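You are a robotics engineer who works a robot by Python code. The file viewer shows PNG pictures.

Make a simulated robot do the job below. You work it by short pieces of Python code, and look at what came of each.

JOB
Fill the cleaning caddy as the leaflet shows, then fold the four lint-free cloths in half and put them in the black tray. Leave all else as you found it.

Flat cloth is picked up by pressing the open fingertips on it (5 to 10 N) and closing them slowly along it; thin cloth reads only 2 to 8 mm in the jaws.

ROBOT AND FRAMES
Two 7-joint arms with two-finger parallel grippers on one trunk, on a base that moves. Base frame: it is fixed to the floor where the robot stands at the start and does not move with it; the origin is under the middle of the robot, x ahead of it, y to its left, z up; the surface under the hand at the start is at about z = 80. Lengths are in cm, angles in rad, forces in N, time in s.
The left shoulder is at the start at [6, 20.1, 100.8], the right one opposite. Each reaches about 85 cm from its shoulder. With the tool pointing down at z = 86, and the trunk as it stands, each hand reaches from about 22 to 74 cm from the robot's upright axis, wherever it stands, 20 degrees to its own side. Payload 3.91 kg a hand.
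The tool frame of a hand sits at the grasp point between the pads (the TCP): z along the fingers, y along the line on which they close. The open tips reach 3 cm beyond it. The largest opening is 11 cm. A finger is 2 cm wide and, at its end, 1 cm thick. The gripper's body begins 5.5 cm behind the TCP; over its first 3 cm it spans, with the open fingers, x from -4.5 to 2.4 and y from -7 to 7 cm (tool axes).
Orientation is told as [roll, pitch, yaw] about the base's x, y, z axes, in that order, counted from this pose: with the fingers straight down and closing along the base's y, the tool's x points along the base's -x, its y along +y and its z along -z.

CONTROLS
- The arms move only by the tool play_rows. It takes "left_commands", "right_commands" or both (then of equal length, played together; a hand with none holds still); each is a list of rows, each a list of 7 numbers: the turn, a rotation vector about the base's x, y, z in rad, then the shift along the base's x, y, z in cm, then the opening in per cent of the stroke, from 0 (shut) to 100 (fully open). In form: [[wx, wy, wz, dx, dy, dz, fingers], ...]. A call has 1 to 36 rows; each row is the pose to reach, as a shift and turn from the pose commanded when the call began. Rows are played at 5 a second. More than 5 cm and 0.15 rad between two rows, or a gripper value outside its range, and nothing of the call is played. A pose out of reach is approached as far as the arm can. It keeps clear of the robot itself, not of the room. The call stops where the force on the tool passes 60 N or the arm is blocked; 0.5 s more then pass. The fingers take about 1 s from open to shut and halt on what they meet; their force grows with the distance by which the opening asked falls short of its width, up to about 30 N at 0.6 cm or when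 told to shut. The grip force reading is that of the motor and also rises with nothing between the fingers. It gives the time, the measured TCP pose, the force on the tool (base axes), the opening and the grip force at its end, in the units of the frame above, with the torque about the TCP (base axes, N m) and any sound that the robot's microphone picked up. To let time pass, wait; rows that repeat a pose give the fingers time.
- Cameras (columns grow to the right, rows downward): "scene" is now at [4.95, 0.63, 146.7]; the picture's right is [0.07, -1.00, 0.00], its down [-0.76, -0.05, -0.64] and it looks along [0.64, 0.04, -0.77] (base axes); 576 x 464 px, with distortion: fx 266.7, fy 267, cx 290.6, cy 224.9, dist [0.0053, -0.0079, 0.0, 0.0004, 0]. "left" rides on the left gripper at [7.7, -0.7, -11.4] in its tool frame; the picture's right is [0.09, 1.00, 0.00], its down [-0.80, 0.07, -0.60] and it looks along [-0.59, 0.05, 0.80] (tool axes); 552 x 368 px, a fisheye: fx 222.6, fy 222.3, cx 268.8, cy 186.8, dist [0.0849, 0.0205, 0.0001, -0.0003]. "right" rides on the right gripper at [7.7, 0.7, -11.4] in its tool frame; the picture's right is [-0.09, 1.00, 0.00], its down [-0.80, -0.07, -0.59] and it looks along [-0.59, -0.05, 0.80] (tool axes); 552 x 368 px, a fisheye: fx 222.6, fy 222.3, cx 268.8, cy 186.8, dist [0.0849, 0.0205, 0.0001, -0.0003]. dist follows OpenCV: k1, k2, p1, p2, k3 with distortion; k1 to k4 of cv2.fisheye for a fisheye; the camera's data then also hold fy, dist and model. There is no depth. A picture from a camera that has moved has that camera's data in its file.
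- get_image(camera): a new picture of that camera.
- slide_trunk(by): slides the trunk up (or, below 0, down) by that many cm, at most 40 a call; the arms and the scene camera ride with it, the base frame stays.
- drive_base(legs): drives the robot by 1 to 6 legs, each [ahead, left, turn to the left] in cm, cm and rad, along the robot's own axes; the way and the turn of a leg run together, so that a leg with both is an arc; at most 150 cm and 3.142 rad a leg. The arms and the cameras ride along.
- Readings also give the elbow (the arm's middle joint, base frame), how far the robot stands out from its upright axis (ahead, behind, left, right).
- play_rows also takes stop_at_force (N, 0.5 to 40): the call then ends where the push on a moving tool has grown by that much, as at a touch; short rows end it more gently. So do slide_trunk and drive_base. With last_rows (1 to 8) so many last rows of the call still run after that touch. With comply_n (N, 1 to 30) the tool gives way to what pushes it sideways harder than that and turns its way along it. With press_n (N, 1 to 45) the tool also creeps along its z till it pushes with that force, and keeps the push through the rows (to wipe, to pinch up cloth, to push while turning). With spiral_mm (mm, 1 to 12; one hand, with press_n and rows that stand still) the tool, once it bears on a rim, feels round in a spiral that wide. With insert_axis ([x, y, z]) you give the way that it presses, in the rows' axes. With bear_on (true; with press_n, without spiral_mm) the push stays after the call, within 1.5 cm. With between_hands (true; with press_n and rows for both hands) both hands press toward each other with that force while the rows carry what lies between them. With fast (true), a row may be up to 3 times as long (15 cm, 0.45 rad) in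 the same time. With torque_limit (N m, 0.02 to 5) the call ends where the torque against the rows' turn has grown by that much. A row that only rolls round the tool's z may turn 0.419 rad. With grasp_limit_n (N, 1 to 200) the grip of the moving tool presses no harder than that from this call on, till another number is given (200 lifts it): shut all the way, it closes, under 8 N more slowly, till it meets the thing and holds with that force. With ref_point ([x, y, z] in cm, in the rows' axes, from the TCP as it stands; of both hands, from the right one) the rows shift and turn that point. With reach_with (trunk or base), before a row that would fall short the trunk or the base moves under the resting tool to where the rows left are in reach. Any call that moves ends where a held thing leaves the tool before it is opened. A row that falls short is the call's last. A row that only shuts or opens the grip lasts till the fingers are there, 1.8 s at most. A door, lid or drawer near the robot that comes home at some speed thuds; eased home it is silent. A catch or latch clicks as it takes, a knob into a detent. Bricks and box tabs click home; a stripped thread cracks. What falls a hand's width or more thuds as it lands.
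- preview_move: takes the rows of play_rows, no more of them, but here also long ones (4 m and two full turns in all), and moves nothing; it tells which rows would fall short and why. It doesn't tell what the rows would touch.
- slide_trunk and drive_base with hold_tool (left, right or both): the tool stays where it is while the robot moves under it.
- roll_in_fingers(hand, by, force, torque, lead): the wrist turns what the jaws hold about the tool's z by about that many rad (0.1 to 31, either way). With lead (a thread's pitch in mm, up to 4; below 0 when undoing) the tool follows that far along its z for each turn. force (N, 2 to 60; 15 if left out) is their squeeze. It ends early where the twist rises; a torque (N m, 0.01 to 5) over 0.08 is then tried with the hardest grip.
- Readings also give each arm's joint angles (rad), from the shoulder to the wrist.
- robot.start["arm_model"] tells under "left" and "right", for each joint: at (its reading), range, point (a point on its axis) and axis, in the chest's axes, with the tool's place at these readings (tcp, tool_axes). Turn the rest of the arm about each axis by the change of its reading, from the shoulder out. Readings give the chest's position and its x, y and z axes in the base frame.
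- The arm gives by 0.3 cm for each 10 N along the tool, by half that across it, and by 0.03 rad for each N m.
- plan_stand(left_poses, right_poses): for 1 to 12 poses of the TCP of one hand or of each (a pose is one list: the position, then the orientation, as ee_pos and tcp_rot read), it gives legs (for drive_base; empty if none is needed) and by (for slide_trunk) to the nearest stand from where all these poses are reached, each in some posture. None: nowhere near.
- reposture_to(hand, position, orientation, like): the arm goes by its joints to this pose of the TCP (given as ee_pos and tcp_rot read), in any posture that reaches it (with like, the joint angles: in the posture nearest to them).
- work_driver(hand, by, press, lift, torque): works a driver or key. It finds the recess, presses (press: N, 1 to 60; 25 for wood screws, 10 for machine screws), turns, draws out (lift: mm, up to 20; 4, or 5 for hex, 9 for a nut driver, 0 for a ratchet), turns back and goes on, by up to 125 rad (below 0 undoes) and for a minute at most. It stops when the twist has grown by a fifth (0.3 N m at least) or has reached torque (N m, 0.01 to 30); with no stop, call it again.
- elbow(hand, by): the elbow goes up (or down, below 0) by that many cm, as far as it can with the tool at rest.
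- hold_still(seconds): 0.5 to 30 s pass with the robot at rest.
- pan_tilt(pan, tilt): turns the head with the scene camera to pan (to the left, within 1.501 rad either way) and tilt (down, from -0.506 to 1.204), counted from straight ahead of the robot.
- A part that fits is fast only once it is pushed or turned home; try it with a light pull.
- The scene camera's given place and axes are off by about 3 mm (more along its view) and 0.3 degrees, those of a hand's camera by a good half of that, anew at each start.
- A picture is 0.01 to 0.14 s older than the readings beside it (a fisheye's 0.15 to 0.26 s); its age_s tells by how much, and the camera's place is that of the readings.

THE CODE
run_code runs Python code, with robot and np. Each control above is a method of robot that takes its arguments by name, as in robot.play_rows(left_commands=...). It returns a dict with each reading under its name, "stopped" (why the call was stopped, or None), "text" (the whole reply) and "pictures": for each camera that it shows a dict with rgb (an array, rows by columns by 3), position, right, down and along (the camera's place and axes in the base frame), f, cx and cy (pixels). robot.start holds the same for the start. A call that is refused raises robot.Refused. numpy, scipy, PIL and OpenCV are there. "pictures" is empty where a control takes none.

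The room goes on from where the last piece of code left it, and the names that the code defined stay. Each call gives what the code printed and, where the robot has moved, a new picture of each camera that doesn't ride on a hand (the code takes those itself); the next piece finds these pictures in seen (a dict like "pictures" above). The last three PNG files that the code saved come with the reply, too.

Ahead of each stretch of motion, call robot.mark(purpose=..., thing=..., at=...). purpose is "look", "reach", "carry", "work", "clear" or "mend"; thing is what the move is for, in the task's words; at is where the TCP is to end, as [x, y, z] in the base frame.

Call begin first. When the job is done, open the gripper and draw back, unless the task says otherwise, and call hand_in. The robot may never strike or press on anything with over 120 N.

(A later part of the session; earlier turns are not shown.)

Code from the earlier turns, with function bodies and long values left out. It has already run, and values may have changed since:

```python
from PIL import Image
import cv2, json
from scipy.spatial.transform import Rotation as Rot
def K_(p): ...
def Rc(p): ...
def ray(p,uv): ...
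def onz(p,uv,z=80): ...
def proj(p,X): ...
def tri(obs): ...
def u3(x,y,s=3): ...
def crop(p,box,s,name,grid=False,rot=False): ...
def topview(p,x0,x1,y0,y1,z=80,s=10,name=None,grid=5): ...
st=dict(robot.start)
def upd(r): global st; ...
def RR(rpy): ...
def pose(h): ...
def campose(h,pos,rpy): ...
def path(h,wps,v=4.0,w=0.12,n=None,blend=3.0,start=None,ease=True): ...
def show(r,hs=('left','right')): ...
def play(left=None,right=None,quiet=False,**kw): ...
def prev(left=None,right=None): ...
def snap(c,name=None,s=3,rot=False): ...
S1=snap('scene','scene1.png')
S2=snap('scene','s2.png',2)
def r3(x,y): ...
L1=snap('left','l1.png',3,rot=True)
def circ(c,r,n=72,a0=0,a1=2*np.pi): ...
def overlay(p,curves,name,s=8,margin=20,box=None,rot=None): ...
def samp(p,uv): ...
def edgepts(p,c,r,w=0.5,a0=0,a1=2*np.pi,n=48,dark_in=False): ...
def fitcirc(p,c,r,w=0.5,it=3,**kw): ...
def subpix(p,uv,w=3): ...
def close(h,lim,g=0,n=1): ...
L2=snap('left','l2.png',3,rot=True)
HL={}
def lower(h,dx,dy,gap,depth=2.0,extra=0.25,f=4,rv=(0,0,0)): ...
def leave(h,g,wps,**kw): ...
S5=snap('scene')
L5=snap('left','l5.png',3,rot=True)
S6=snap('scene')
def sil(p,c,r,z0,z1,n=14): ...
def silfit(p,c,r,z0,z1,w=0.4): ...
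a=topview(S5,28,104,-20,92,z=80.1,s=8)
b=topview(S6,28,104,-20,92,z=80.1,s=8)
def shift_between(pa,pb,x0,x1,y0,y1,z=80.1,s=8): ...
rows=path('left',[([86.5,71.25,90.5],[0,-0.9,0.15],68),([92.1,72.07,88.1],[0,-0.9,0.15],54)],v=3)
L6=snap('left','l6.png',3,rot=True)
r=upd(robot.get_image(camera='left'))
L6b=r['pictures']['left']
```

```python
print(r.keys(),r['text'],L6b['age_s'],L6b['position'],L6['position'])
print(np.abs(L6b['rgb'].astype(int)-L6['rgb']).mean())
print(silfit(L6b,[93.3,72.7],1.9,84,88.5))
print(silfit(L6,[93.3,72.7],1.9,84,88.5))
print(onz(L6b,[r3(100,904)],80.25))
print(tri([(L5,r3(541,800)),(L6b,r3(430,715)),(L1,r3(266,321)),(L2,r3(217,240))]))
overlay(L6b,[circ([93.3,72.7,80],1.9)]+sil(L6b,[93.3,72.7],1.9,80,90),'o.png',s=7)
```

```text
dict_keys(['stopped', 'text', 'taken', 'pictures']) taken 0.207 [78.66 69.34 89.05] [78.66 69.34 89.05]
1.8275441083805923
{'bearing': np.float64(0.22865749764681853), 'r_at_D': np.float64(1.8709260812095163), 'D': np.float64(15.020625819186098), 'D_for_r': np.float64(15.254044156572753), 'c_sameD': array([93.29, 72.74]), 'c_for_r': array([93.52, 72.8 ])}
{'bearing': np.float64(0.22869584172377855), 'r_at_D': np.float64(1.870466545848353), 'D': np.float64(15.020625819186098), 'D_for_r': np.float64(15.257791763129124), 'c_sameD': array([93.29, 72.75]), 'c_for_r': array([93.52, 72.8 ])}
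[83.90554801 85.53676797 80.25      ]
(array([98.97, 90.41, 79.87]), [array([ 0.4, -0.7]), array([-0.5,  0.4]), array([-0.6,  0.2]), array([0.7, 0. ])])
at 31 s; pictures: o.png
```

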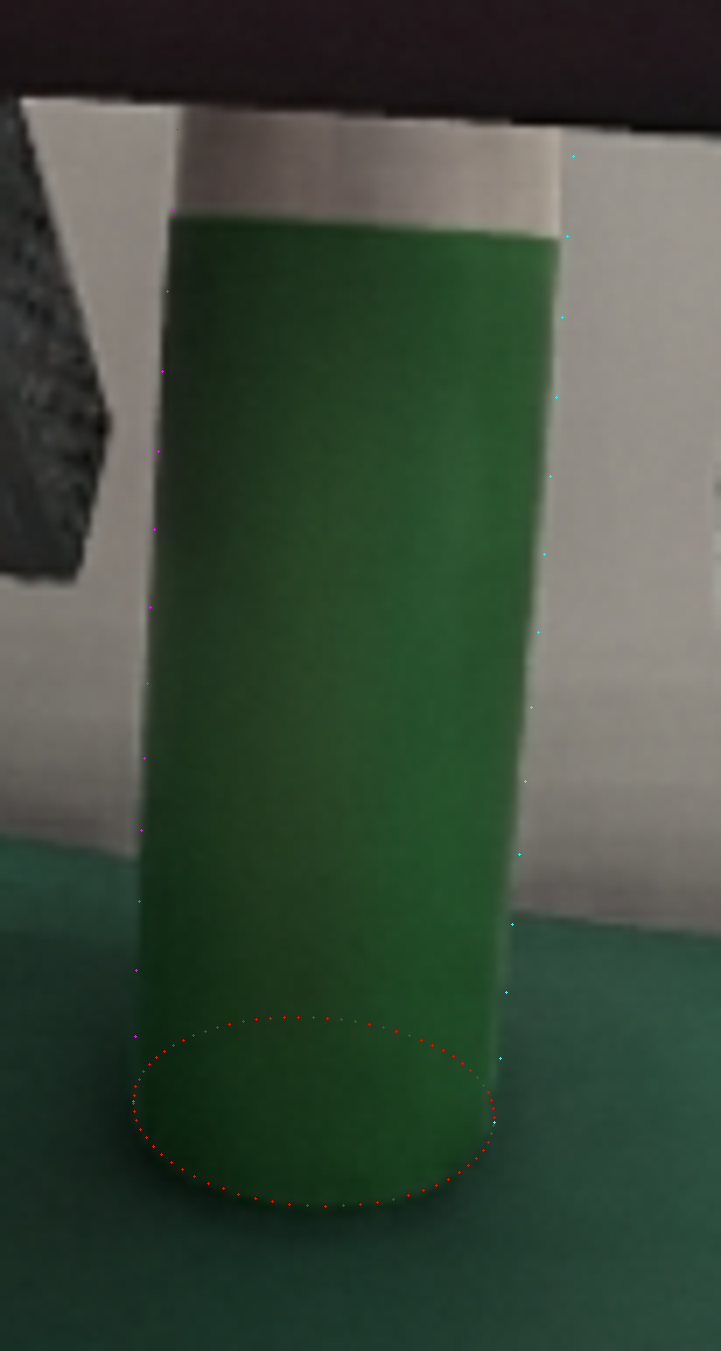

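```python
robot.mark(purpose='reach',thing='foam can',at=[92.4,72.6,88.0])
r=play(left=np.array([[0,0,0,0.25,0.47,0,50],[0,0,0,0.25,0.47,0,0]],float),grasp_limit_n=15)
L7=snap('left'); Pg,Qg=pose('left')
print(silfit(L7,[93.4,72.77],1.9,81,84),fitcirc(L7,[93.4,72.77,80],1.9,w=.25,a0=np.pi*.7,a1=np.pi*1.4))
overlay(L7,[circ([93.4,72.77,80],1.9)]+sil(L7,[93.4,72.77],1.9,80,90),'o.png',s=7)
```

```text
t 32.8 stopped=None
 left pos [92.38, 72.68, 88.06] rot [-0.007, -0.899, 0.155] F [0.0, -1.5, 0.4] op 3.72 ff 14.0 elbow [45.8, 69.1, 107.6]
 left joints allow a turn about the tool's z of: [3.316, -2.967]
{'bearing': np.float64(0.19223562644124315), 'r_at_D': np.float64(1.8876911026420167), 'D': np.float64(14.769512517344644), 'D_for_r': np.float64(14.865818747399445), 'c_sameD': array([93.42, 72.68]), 'c_for_r': array([93.51, 72.7 ])} (array([93.84482619, 72.91370375, 80.        ]), np.float64(2.3007099244187783), np.float64(0.03674346508700821))
at 33 s; pictures: scene, o.png
```

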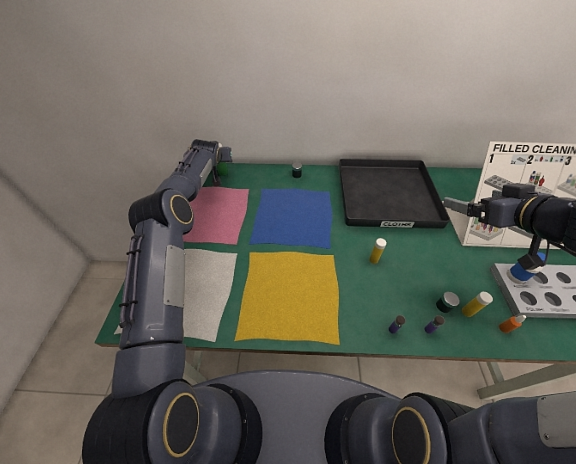

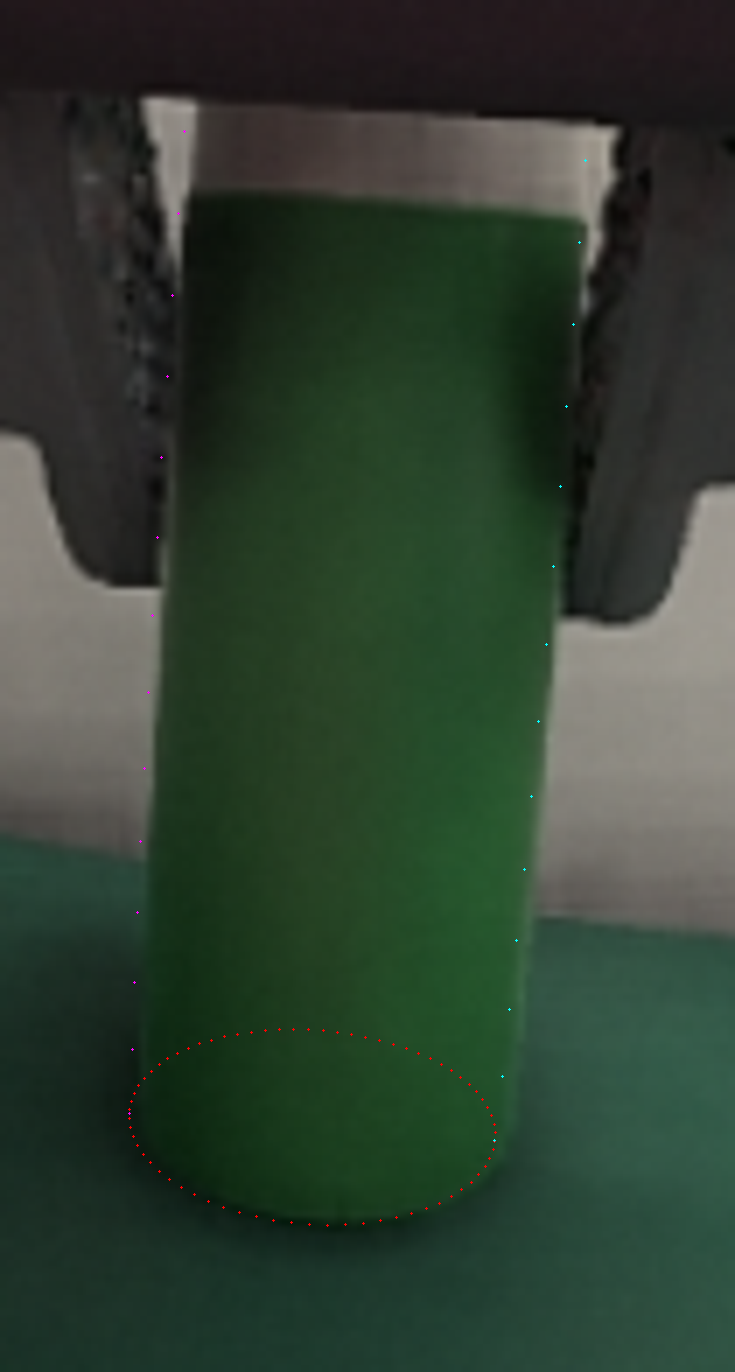

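```python
foot_tool=Qg.inv().apply(np.array([93.45,72.68,80.0])-Pg)   # foot in the hand's frame
Qp=Rot.from_euler('z',-0.155)*Qg
bx,by,_=st['robot x, y, heading']
rows=path('left',[([91,72.3,92],Qg,None),([80,64,100],None,None),([50.24+bx,-22.35+18+by,103.5],Qp,None)])
print(len(rows)); prev(left=rows)
robot.mark(purpose='carry',thing='foam can',at=[50.24,-22.35,92])
r=play(left=rows)
r=upd(robot.drive_base(legs=[[-bx,-18-by,0]])); show(r); print(r['robot x, y, heading'])
L8=snap('left','l8.png',3,rot=True)
```

```text
16
every row is in reach
t 37.1 stopped=None
 left pos [57.68, 37.37, 103.51] rot [0.007, -0.901, -0.009] F [0.5, -1.9, -0.5] op 3.72 ff 14.1 elbow [17.4, 49.6, 132.0]
 left joints allow a turn about the tool's z of: [4.712, -1.92]
t 40.8 stopped=None
 left pos [50.29, -22.59, 103.52] rot [0.007, -0.902, -0.01] F [0.1, -1.7, -0.5] op 3.72 ff 13.8 elbow [10.0, -10.3, 132.0]
 right pos [47.97, -56.16, 105.97] rot [0.003, -1.0, 0.246] F [0.0, 0.1, -0.3] op 10.98 ff 0.1 elbow [6.1, -49.7, 132.6]
[-0.01, -17.85, -0.001]
at 41 s; pictures: scene, l8.png
```

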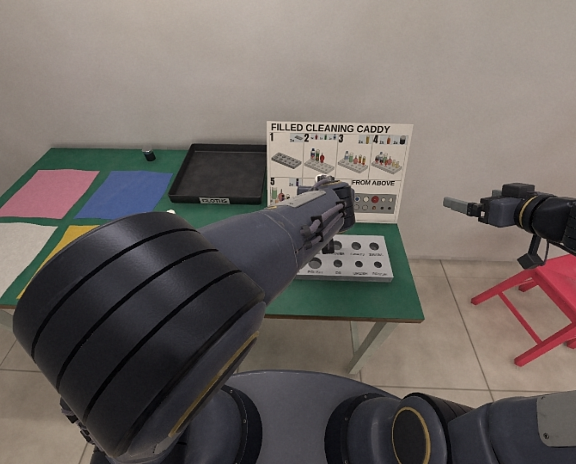

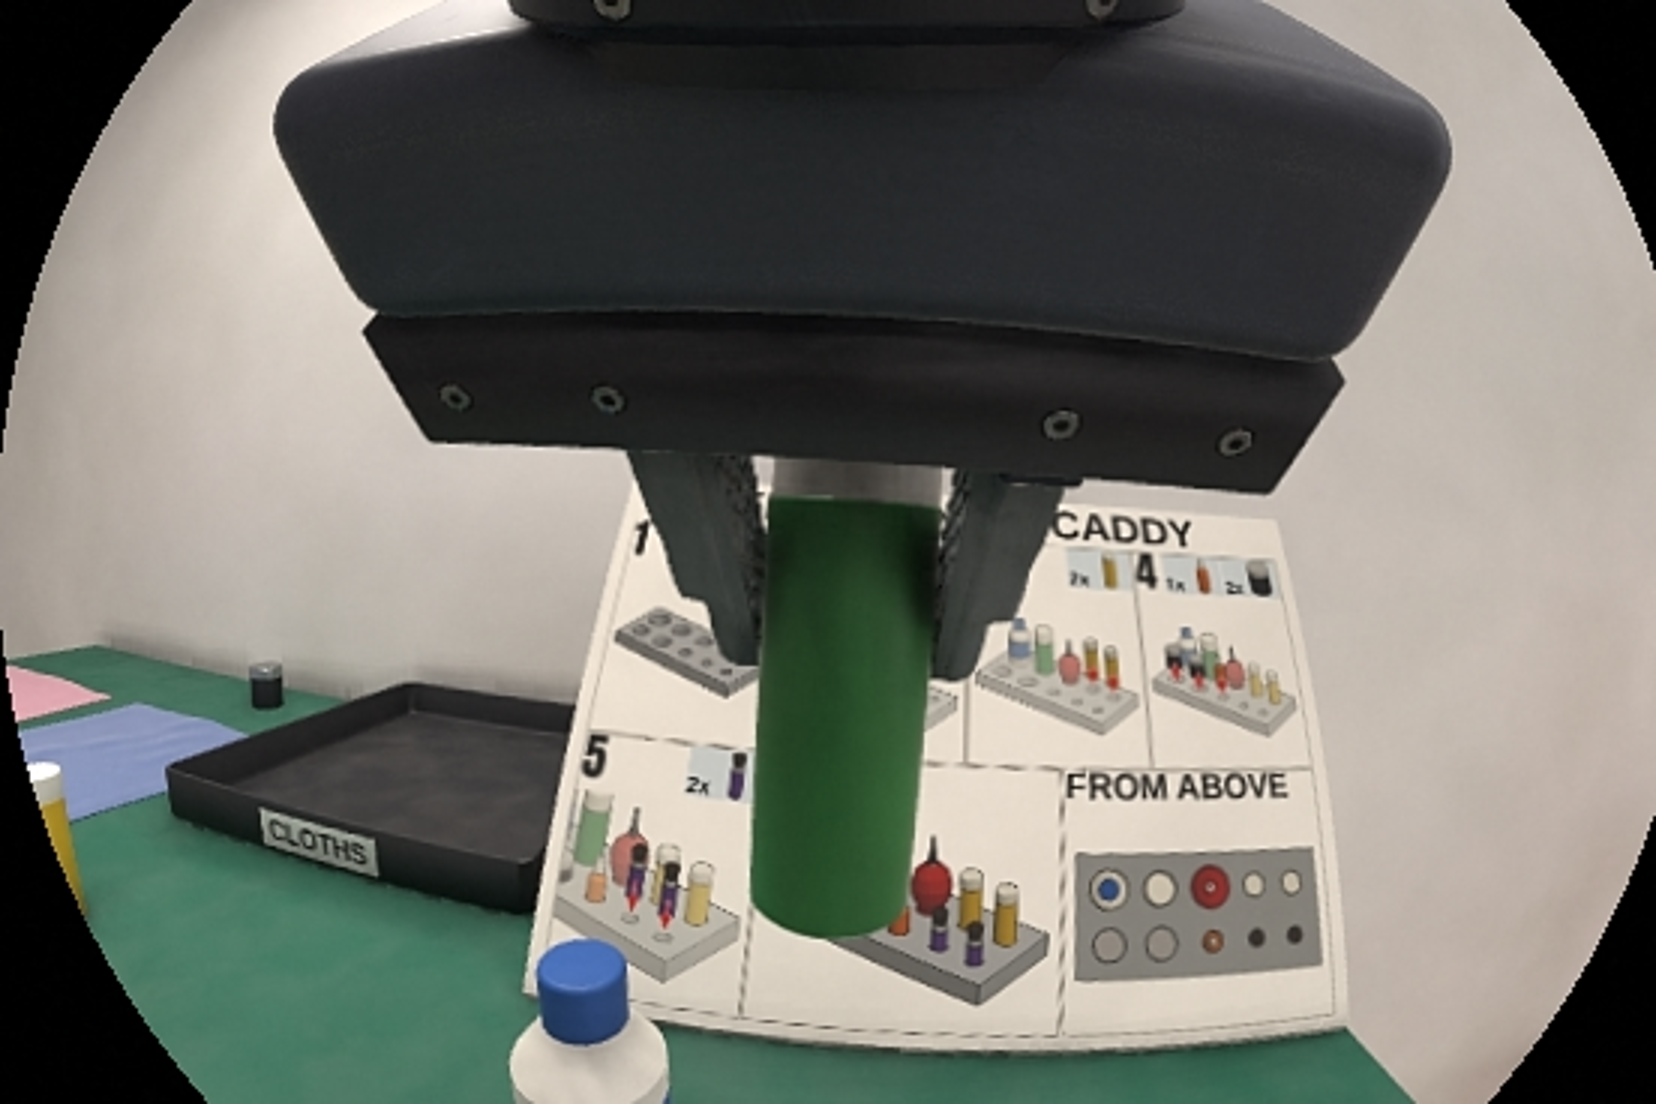

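```python
P,Q=pose('left'); ft=P+Q.apply(foot_tool); print(ft)
a=overlay(L8,[circ(ft,1.9)]+sil(L8,ft,1.9,ft[2],ft[2]+10),None,s=7,box=(235,45,315,215))
b=overlay(L7,[circ([93.45,72.68,80],1.9)]+sil(L7,[93.45,72.68],1.9,80,90),None,s=7,box=(235,45,315,215))
Image.fromarray(np.hstack([np.array(a),np.clip(np.array(b)*1.6,0,255).astype(np.uint8)])).save('o.png')
print(silfit(L8,ft,1.9,ft[2]+.7,ft[2]+2.5),silfit(L8,ft,1.9,ft[2]+3,ft[2]+4.6))
```

```text
[ 51.37182487 -22.68418079  95.46212901]
{'bearing': np.float64(0.039231166195768004), 'r_at_D': np.float64(1.9589175382268376), 'D': np.float64(14.81547452799904), 'D_for_r': np.float64(14.369875736922697), 'c_sameD': array([ 51.37, -22.74]), 'c_for_r': array([ 50.93, -22.76])} {'bearing': np.float64(0.04193006508683034), 'r_at_D': np.float64(1.9098769268767501), 'D': np.float64(14.81547452799904), 'D_for_r': np.float64(14.738856314281625), 'c_sameD': array([ 51.37, -22.7 ]), 'c_for_r': array([ 51.3, -22.7])}
at 41 s; pictures: o.png
```

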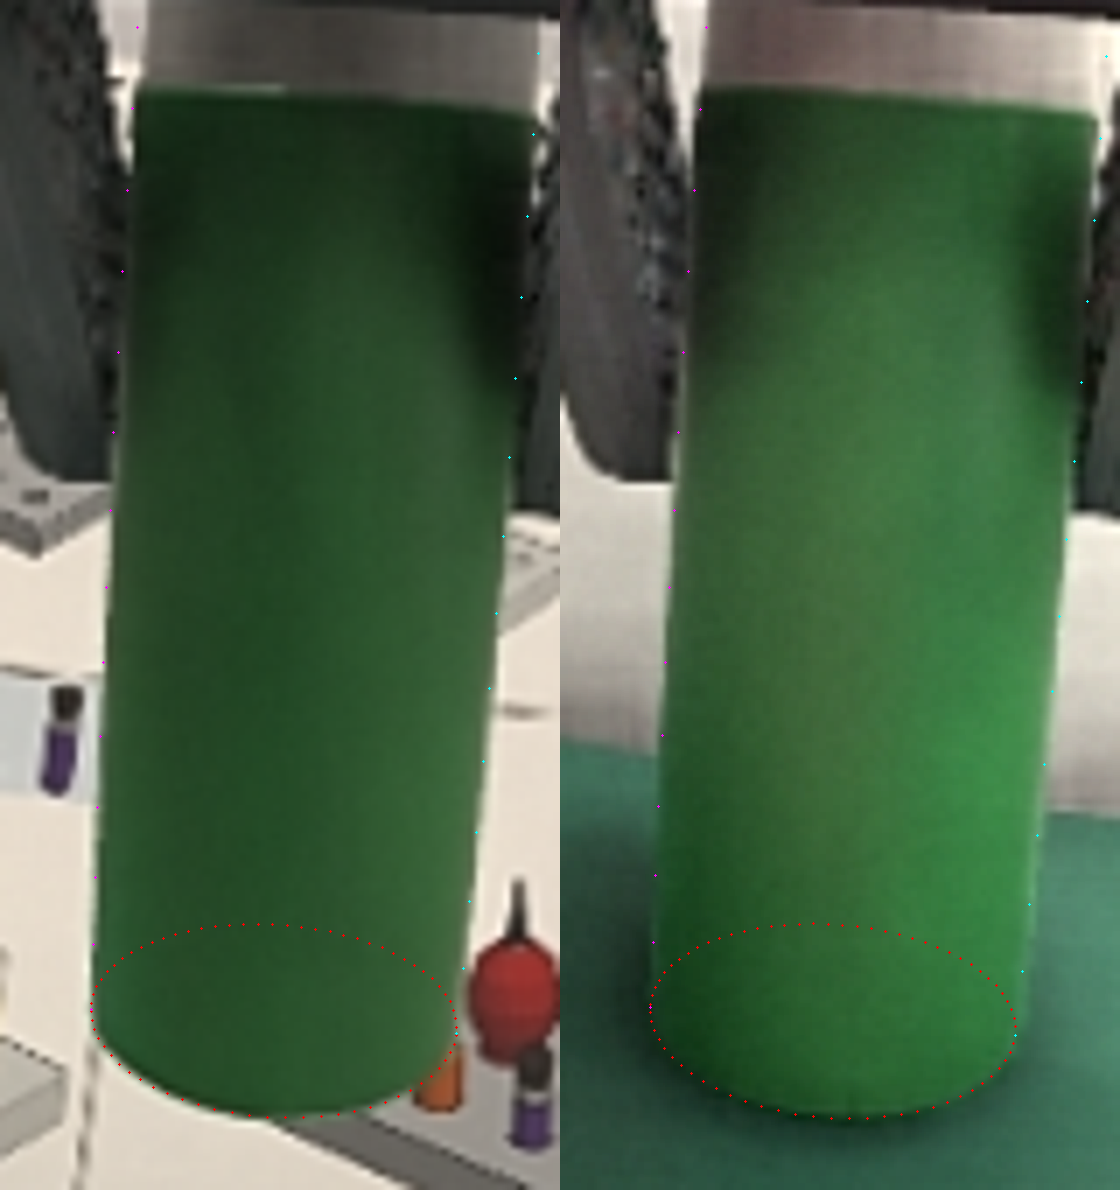

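```python
r=play(left=path('left',[(P+np.array([-0.07,0.18,83.6-ft[2]]),Qp,None)],v=3))
L9=snap('left'); P,Q=pose('left'); ft=P+Q.apply(foot_tool); print('foot',ft.round(2))
for z in (82.4,82.6,82.8):
    print(z,[ (k,fitcirc(L9,[HL[k][0][0],HL[k][0][1],z],HL[k][1],w=.45,dark_in=True,**(dict(a0=np.pi*.55,a1=np.pi*1.45) if k=='foam' else {}))[0][:2].round(2).tolist()) for k in ('foam','blow','sw1','po1','po2','oil')])
overlay(L9,[circ(ft,1.9)]+[circ(*HL[k]) for k in ('foam','blow','po2','oil')],'o.png',s=8)
```

```text
t 42.4 stopped=None
 left pos [50.25, -22.38, 91.61] rot [-0.007, -0.901, 0.002] F [0.4, -2.3, -0.8] op 3.72 ff 14.2 elbow [9.5, -22.5, 123.7]
 left joints allow a turn about the tool's z of: [3.491, -3.665]
foot [ 51.32 -22.54  83.55]
82.4 [('foam', [51.15, -22.33]), ('blow', [51.28, -28.76]), ('sw1', [51.38, -34.59]), ('po1', [44.83, -16.21]), ('po2', [45.02, -22.42]), ('oil', [45.15, -28.99])]
82.6 [('foam', [50.86, -22.34]), ('blow', [50.99, -28.65]), ('sw1', [51.09, -34.36]), ('po1', [44.66, -16.34]), ('po2', [44.88, -22.42]), ('oil', [44.99, -28.88])]
82.8 [('foam', [50.58, -22.36]), ('blow', [51.36, -28.93]), ('sw1', [51.33, -34.59]), ('po1', [44.5, -16.48]), ('po2', [44.77, -22.41]), ('oil', [44.83, -28.77])]
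at 42 s; pictures: scene, o.png
```

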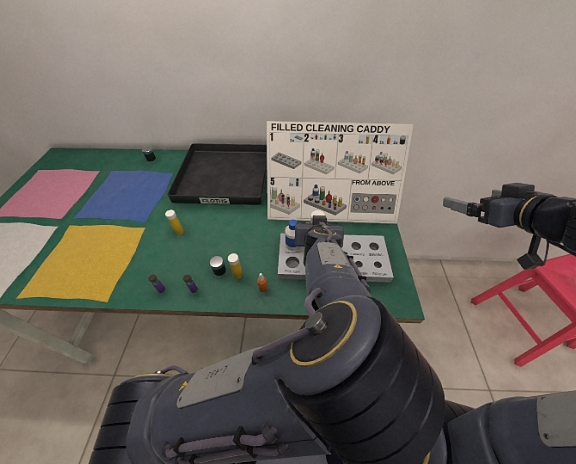

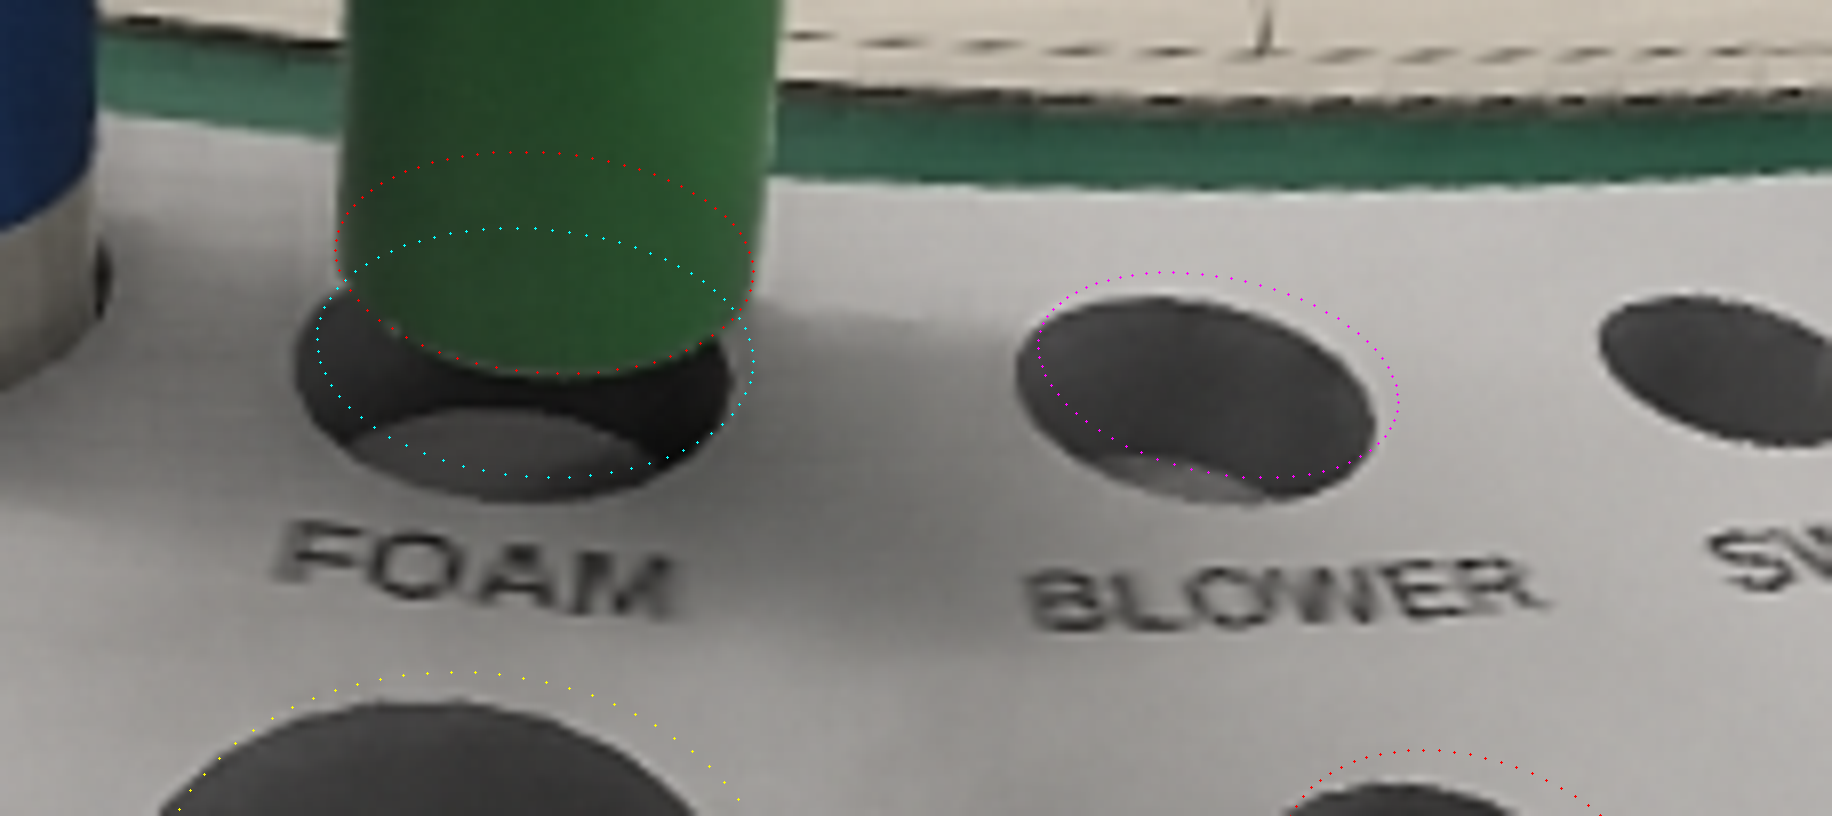

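```python
robot.mark(purpose='carry',thing='foam can',at=[50.17,-22.17,88.85])
r=lower('left',-0.08,0.21,0.9,depth=1.86,extra=0.35)
L10=snap('left'); crop(L10,(200,40,360,220),6,'o.png',rot=True)
```

```text
t 45.2 stopped=stopped in row 10 (left hand): the force on the tool changed by as much as was asked; the commanded pose now lies on the row's line, as far along as the tool got
 left pos [50.12, -22.19, 88.85] rot [-0.007, -0.902, 0.002] F [1.1, -2.2, 0.0] op 3.72 ff 14.6 elbow [9.3, -25.1, 120.6]
 left joints allow a turn about the tool's z of: [1.571, -3.665] | stopped in row 10 (left hand): the force on the tool changed by as much as was asked; the commanded pose now lies on the row's line, as far along as the tool got
at 45 s; pictures: scene, o.png
```

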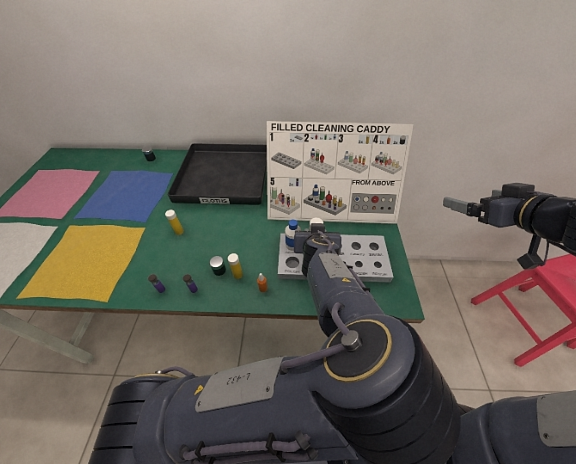

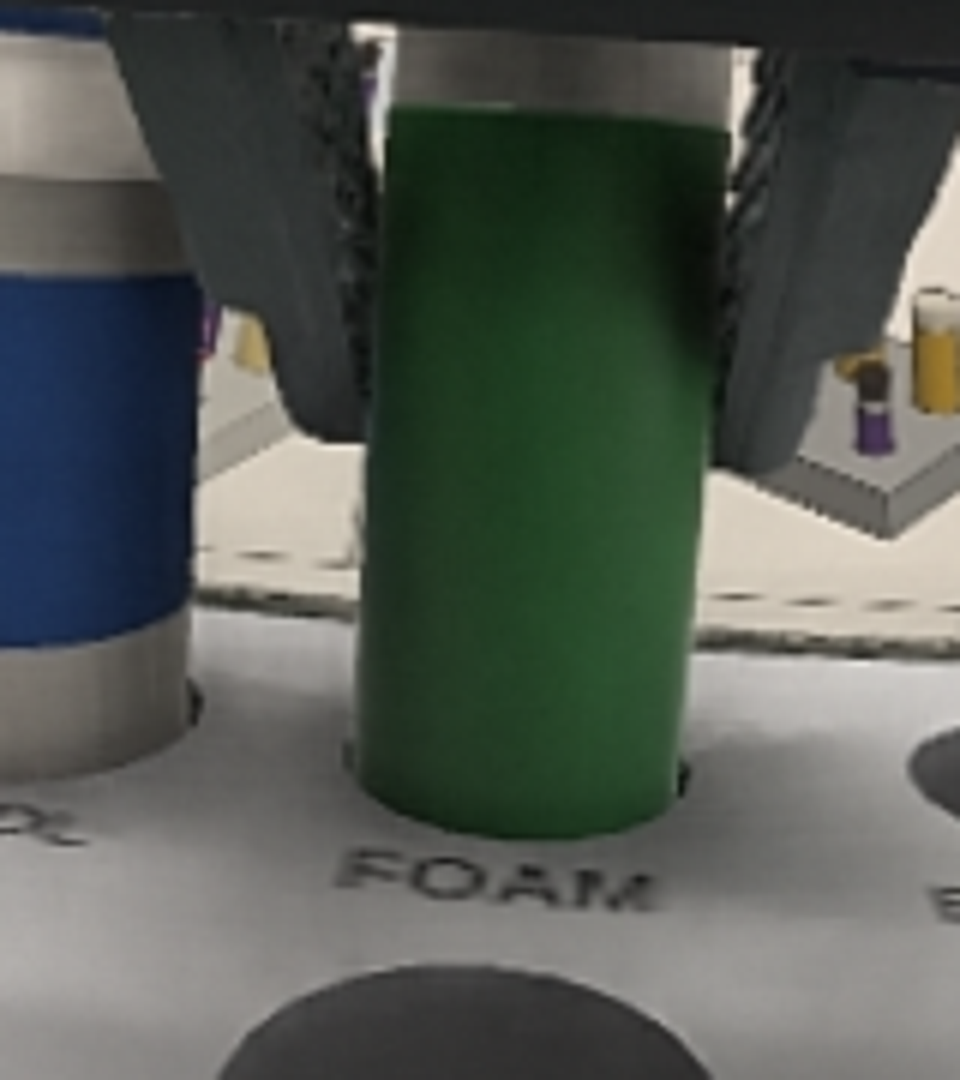

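```python
S7=snap('scene'); crop(S7,(330,200,576,400),6,'o.png')
topview(S7,0,110,-170,-30,z=0,s=8,name='o2.png',grid=10)
```

```text
at 45 s; pictures: o.png, o2.png
```

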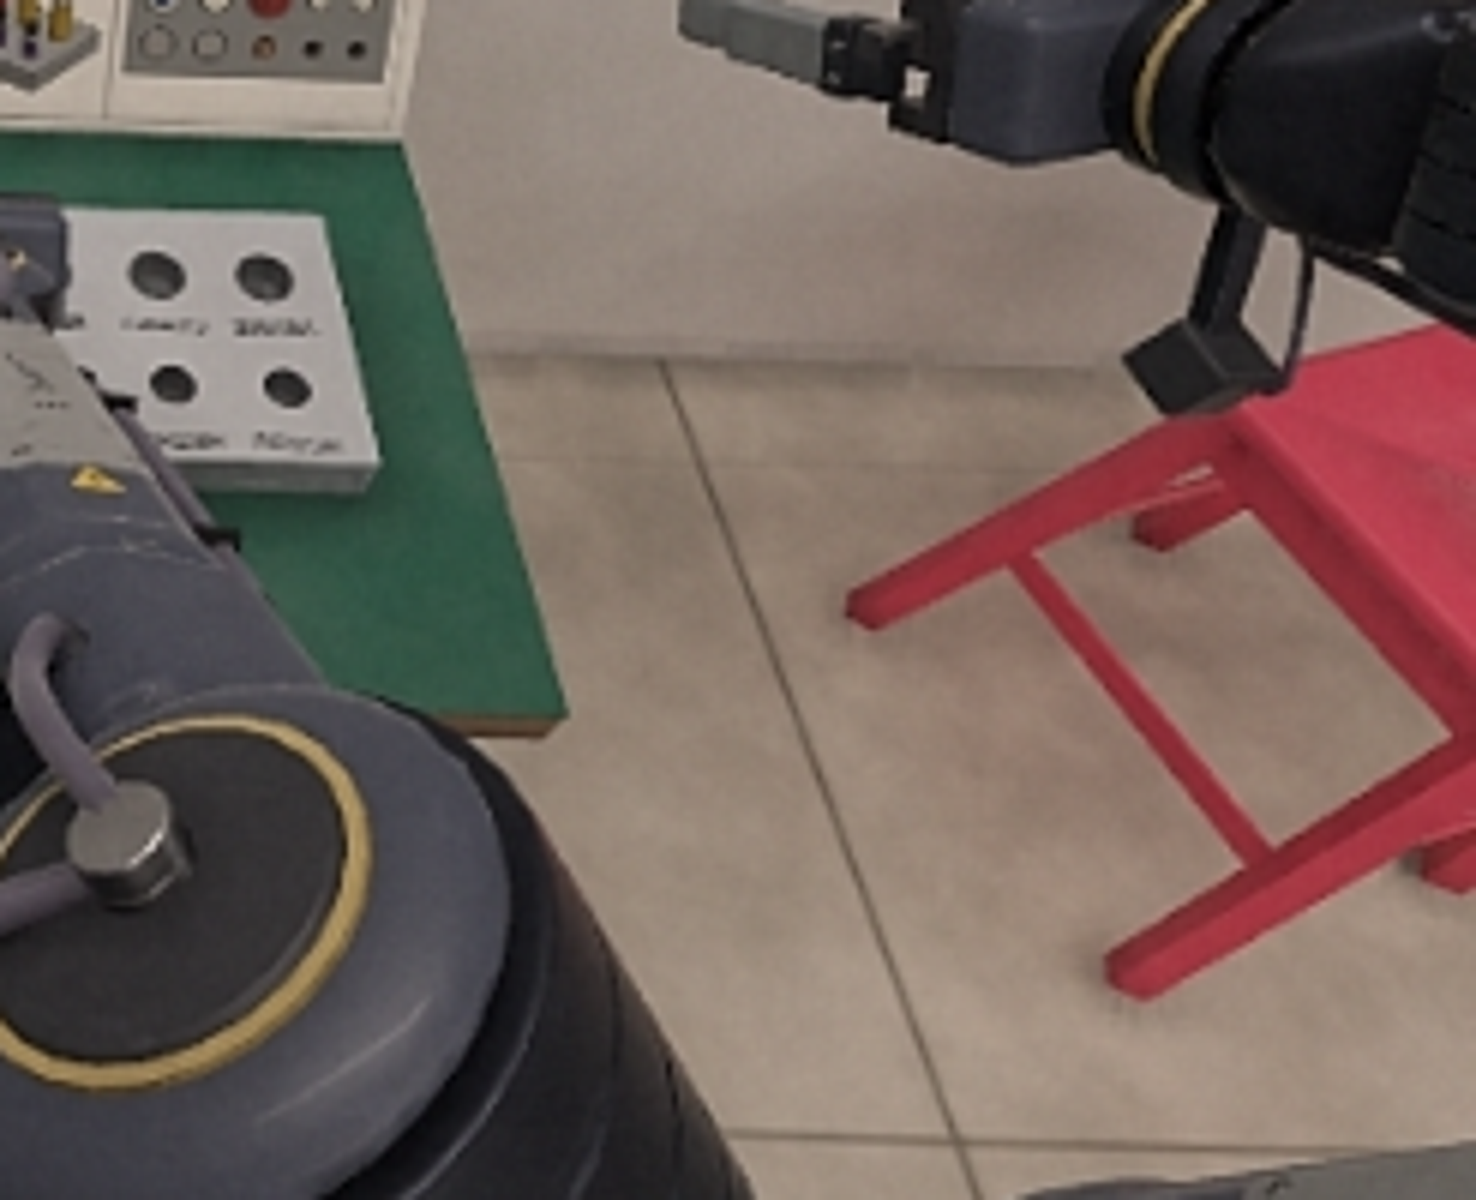

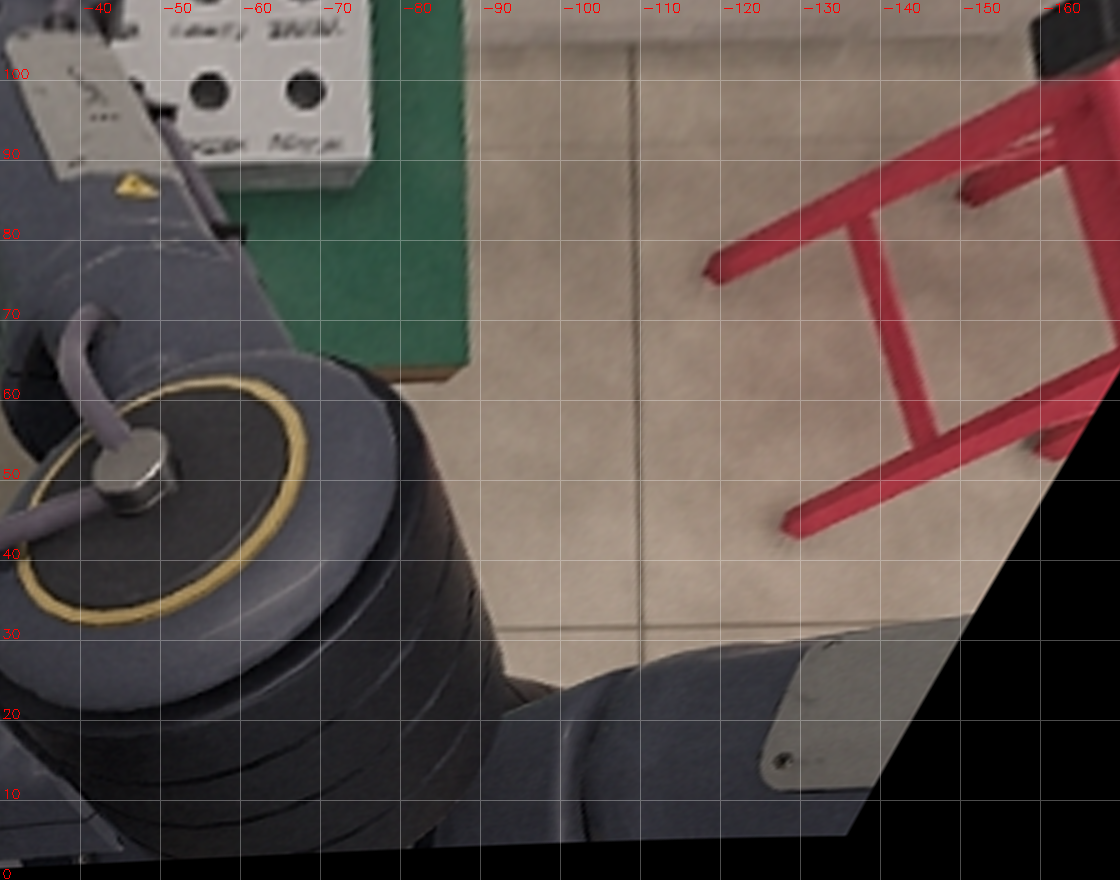

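```python
print('boxes',onz(S2,[u3(945,412,2),u3(1047,605,2),u3(1040,515,2)],0).round(0))
def legs_to(targets):
    x,y,th=st['robot x, y, heading']; out=[]; tr=[]
    for X,Y,TH in targets:
        d=TH-th; v=np.array([[np.cos(th),np.sin(th)],[-np.sin(th),np.cos(th)]])@np.array([X-x,Y-y])
        V=lambda d,s=1:np.eye(2)*s if abs(d)<1e-6 else np.array([[np.sin(d*s),-(1-np.cos(d*s))],[1-np.cos(d*s),np.sin(d*s)]])/d
        u=np.linalg.solve(V(d),v); out.append([round(float(u[0]),2),round(float(u[1]),2),round(float(d),3)])
        for s in np.linspace(0,1,7):
            w=np.array([[np.cos(th),-np.sin(th)],[np.sin(th),np.cos(th)]])@V(d,s)@u; tr.append([x+w[0],y+w[1],th+d*s])
        x,y,th=X,Y,TH
    return out,np.array(tr)
def R2(a): return np.array([[np.cos(a),-np.sin(a)],[np.sin(a),np.cos(a)]])
def rel_for(stand,p):
    """where to put the hand now so that it is at p once the base is at stand"""
    x,y,th=st['robot x, y, heading']; q=R2(th-stand[2])@(np.array(p[:2])-stand[:2])+[x,y]; return [q[0],q[1],p[2]]
stand=np.array([24,-87,1.0])
legs,tr=legs_to([(-5,-55,0),tuple(stand)]); print(legs)
pr=rel_for(stand,[88,-62,98]); print(pr)
for x,y,th in tr:
    q=R2(th)@(np.array(pr[:2])-[0,-17.85])+[x,y]; print(np.round([x,y,th],1),'leg dist %.0f'%np.hypot(x-33.5,y+46),'right hand',q.round(0))
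P,Q=pose('left')
rl=leave('left',43,[(P+np.array([-5.5,0,5.0]),None,43),([41,-12,101],[0,-0.7,0],50),([38,16,104],[0,-0.3,0],50)])
rr=path('right',[(pr,[0,-0.9,0.3],85)],n=len(rl))
print(len(rl)); prev(left=rl,right=rr)
```

```text
boxes [[ -33. -247.    0.]
 [ -72. -159.    0.]
 [ -69. -201.    0.]]
[[-4.97, -37.15, 0.001], [10.54, -43.79, 1.0]]
[np.float64(55.56574780904301), np.float64(-58.25218132063727), 98]
[ -0.  -17.8  -0. ] leg dist 44 right hand [ 56. -58.]
[ -0.8 -24.   -0. ] leg dist 41 right hand [ 55. -64.]
[ -1.7 -30.2  -0. ] leg dist 39 right hand [ 54. -71.]
[ -2.5 -36.4  -0. ] leg dist 37 right hand [ 53. -77.]
[ -3.3 -42.6  -0. ] leg dist 37 right hand [ 52. -83.]
[ -4.2 -48.8  -0. ] leg dist 38 right hand [ 51. -89.]
[ -5. -55.   0.] leg dist 40 right hand [ 51. -95.]
[ -5. -55.   0.] leg dist 40 right hand [ 51. -95.]
[ -2.6 -62.1   0.2] leg dist 40 right hand [ 59. -93.]
[  0.9 -68.7   0.3] leg dist 40 right hand [ 67. -89.]
[  5.4 -74.7   0.5] leg dist 40 right hand [ 74. -84.]
[ 10.9 -79.8   0.7] leg dist 41 right hand [ 80. -77.]
[ 17.1 -84.    0.8] leg dist 41 right hand [ 84. -70.]
[ 24. -87.   1.] leg dist 42 right hand [ 88. -62.]
15
every row is in reach
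at 45 s; pictures: scene
```

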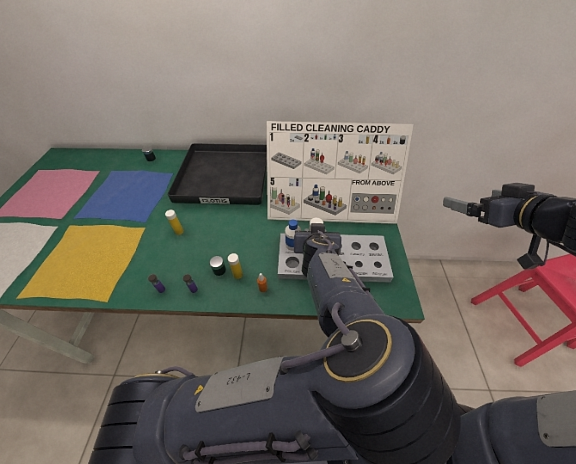

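```python
robot.mark(purpose='clear',thing='foam can',at=[38,16,104])
r=play(left=rl,right=rr)
S8=snap('scene'); crop(S8,(260,190,420,300),8,'o.png')
robot.mark(purpose='reach',thing='blower',at=[88,-62,98])
r=upd(robot.drive_base(legs=legs)); show(r); print(r['robot x, y, heading'],r['stands out'])
R2p=snap('right','r2.png',3,rot=True); S9=snap('scene','s9.png',2)
```

```text
t 50.3 stopped=None
 left pos [38.03, 16.01, 103.94] rot [-0.005, -0.298, 0.003] F [0.3, -0.8, 0.0] op 5.43 ff 0.0 elbow [1.5, 21.7, 128.1]
 right pos [55.53, -58.2, 98.07] rot [0.002, -0.901, 0.295] F [0.4, 0.3, -0.1] op 9.31 ff 0.0 elbow [18.0, -51.3, 129.6]
 left joints allow a turn about the tool's z of: [3.665, -2.967] | right joints allow a turn about the tool's z of: [4.887, -2.967]
t 55.4 stopped=None
 left pos [16.39, -36.52, 103.98] rot [-0.005, -0.298, 0.99] F [0.9, -0.1, 0.1] op 5.43 ff 0.0 elbow [-8.5, -63.9, 128.11]
 right pos [87.94, -62.84, 98.06] rot [0.002, -0.901, 1.281] F [-0.1, 0.6, 0.0] op 9.31 ff 0.0 elbow [61.4, -90.3, 129.6]
[23.79, -87.15, 0.986] [60.0, 29.0, 47.0, 50.0]
at 55 s; pictures: scene, o.png, r2.png, s9.png
```

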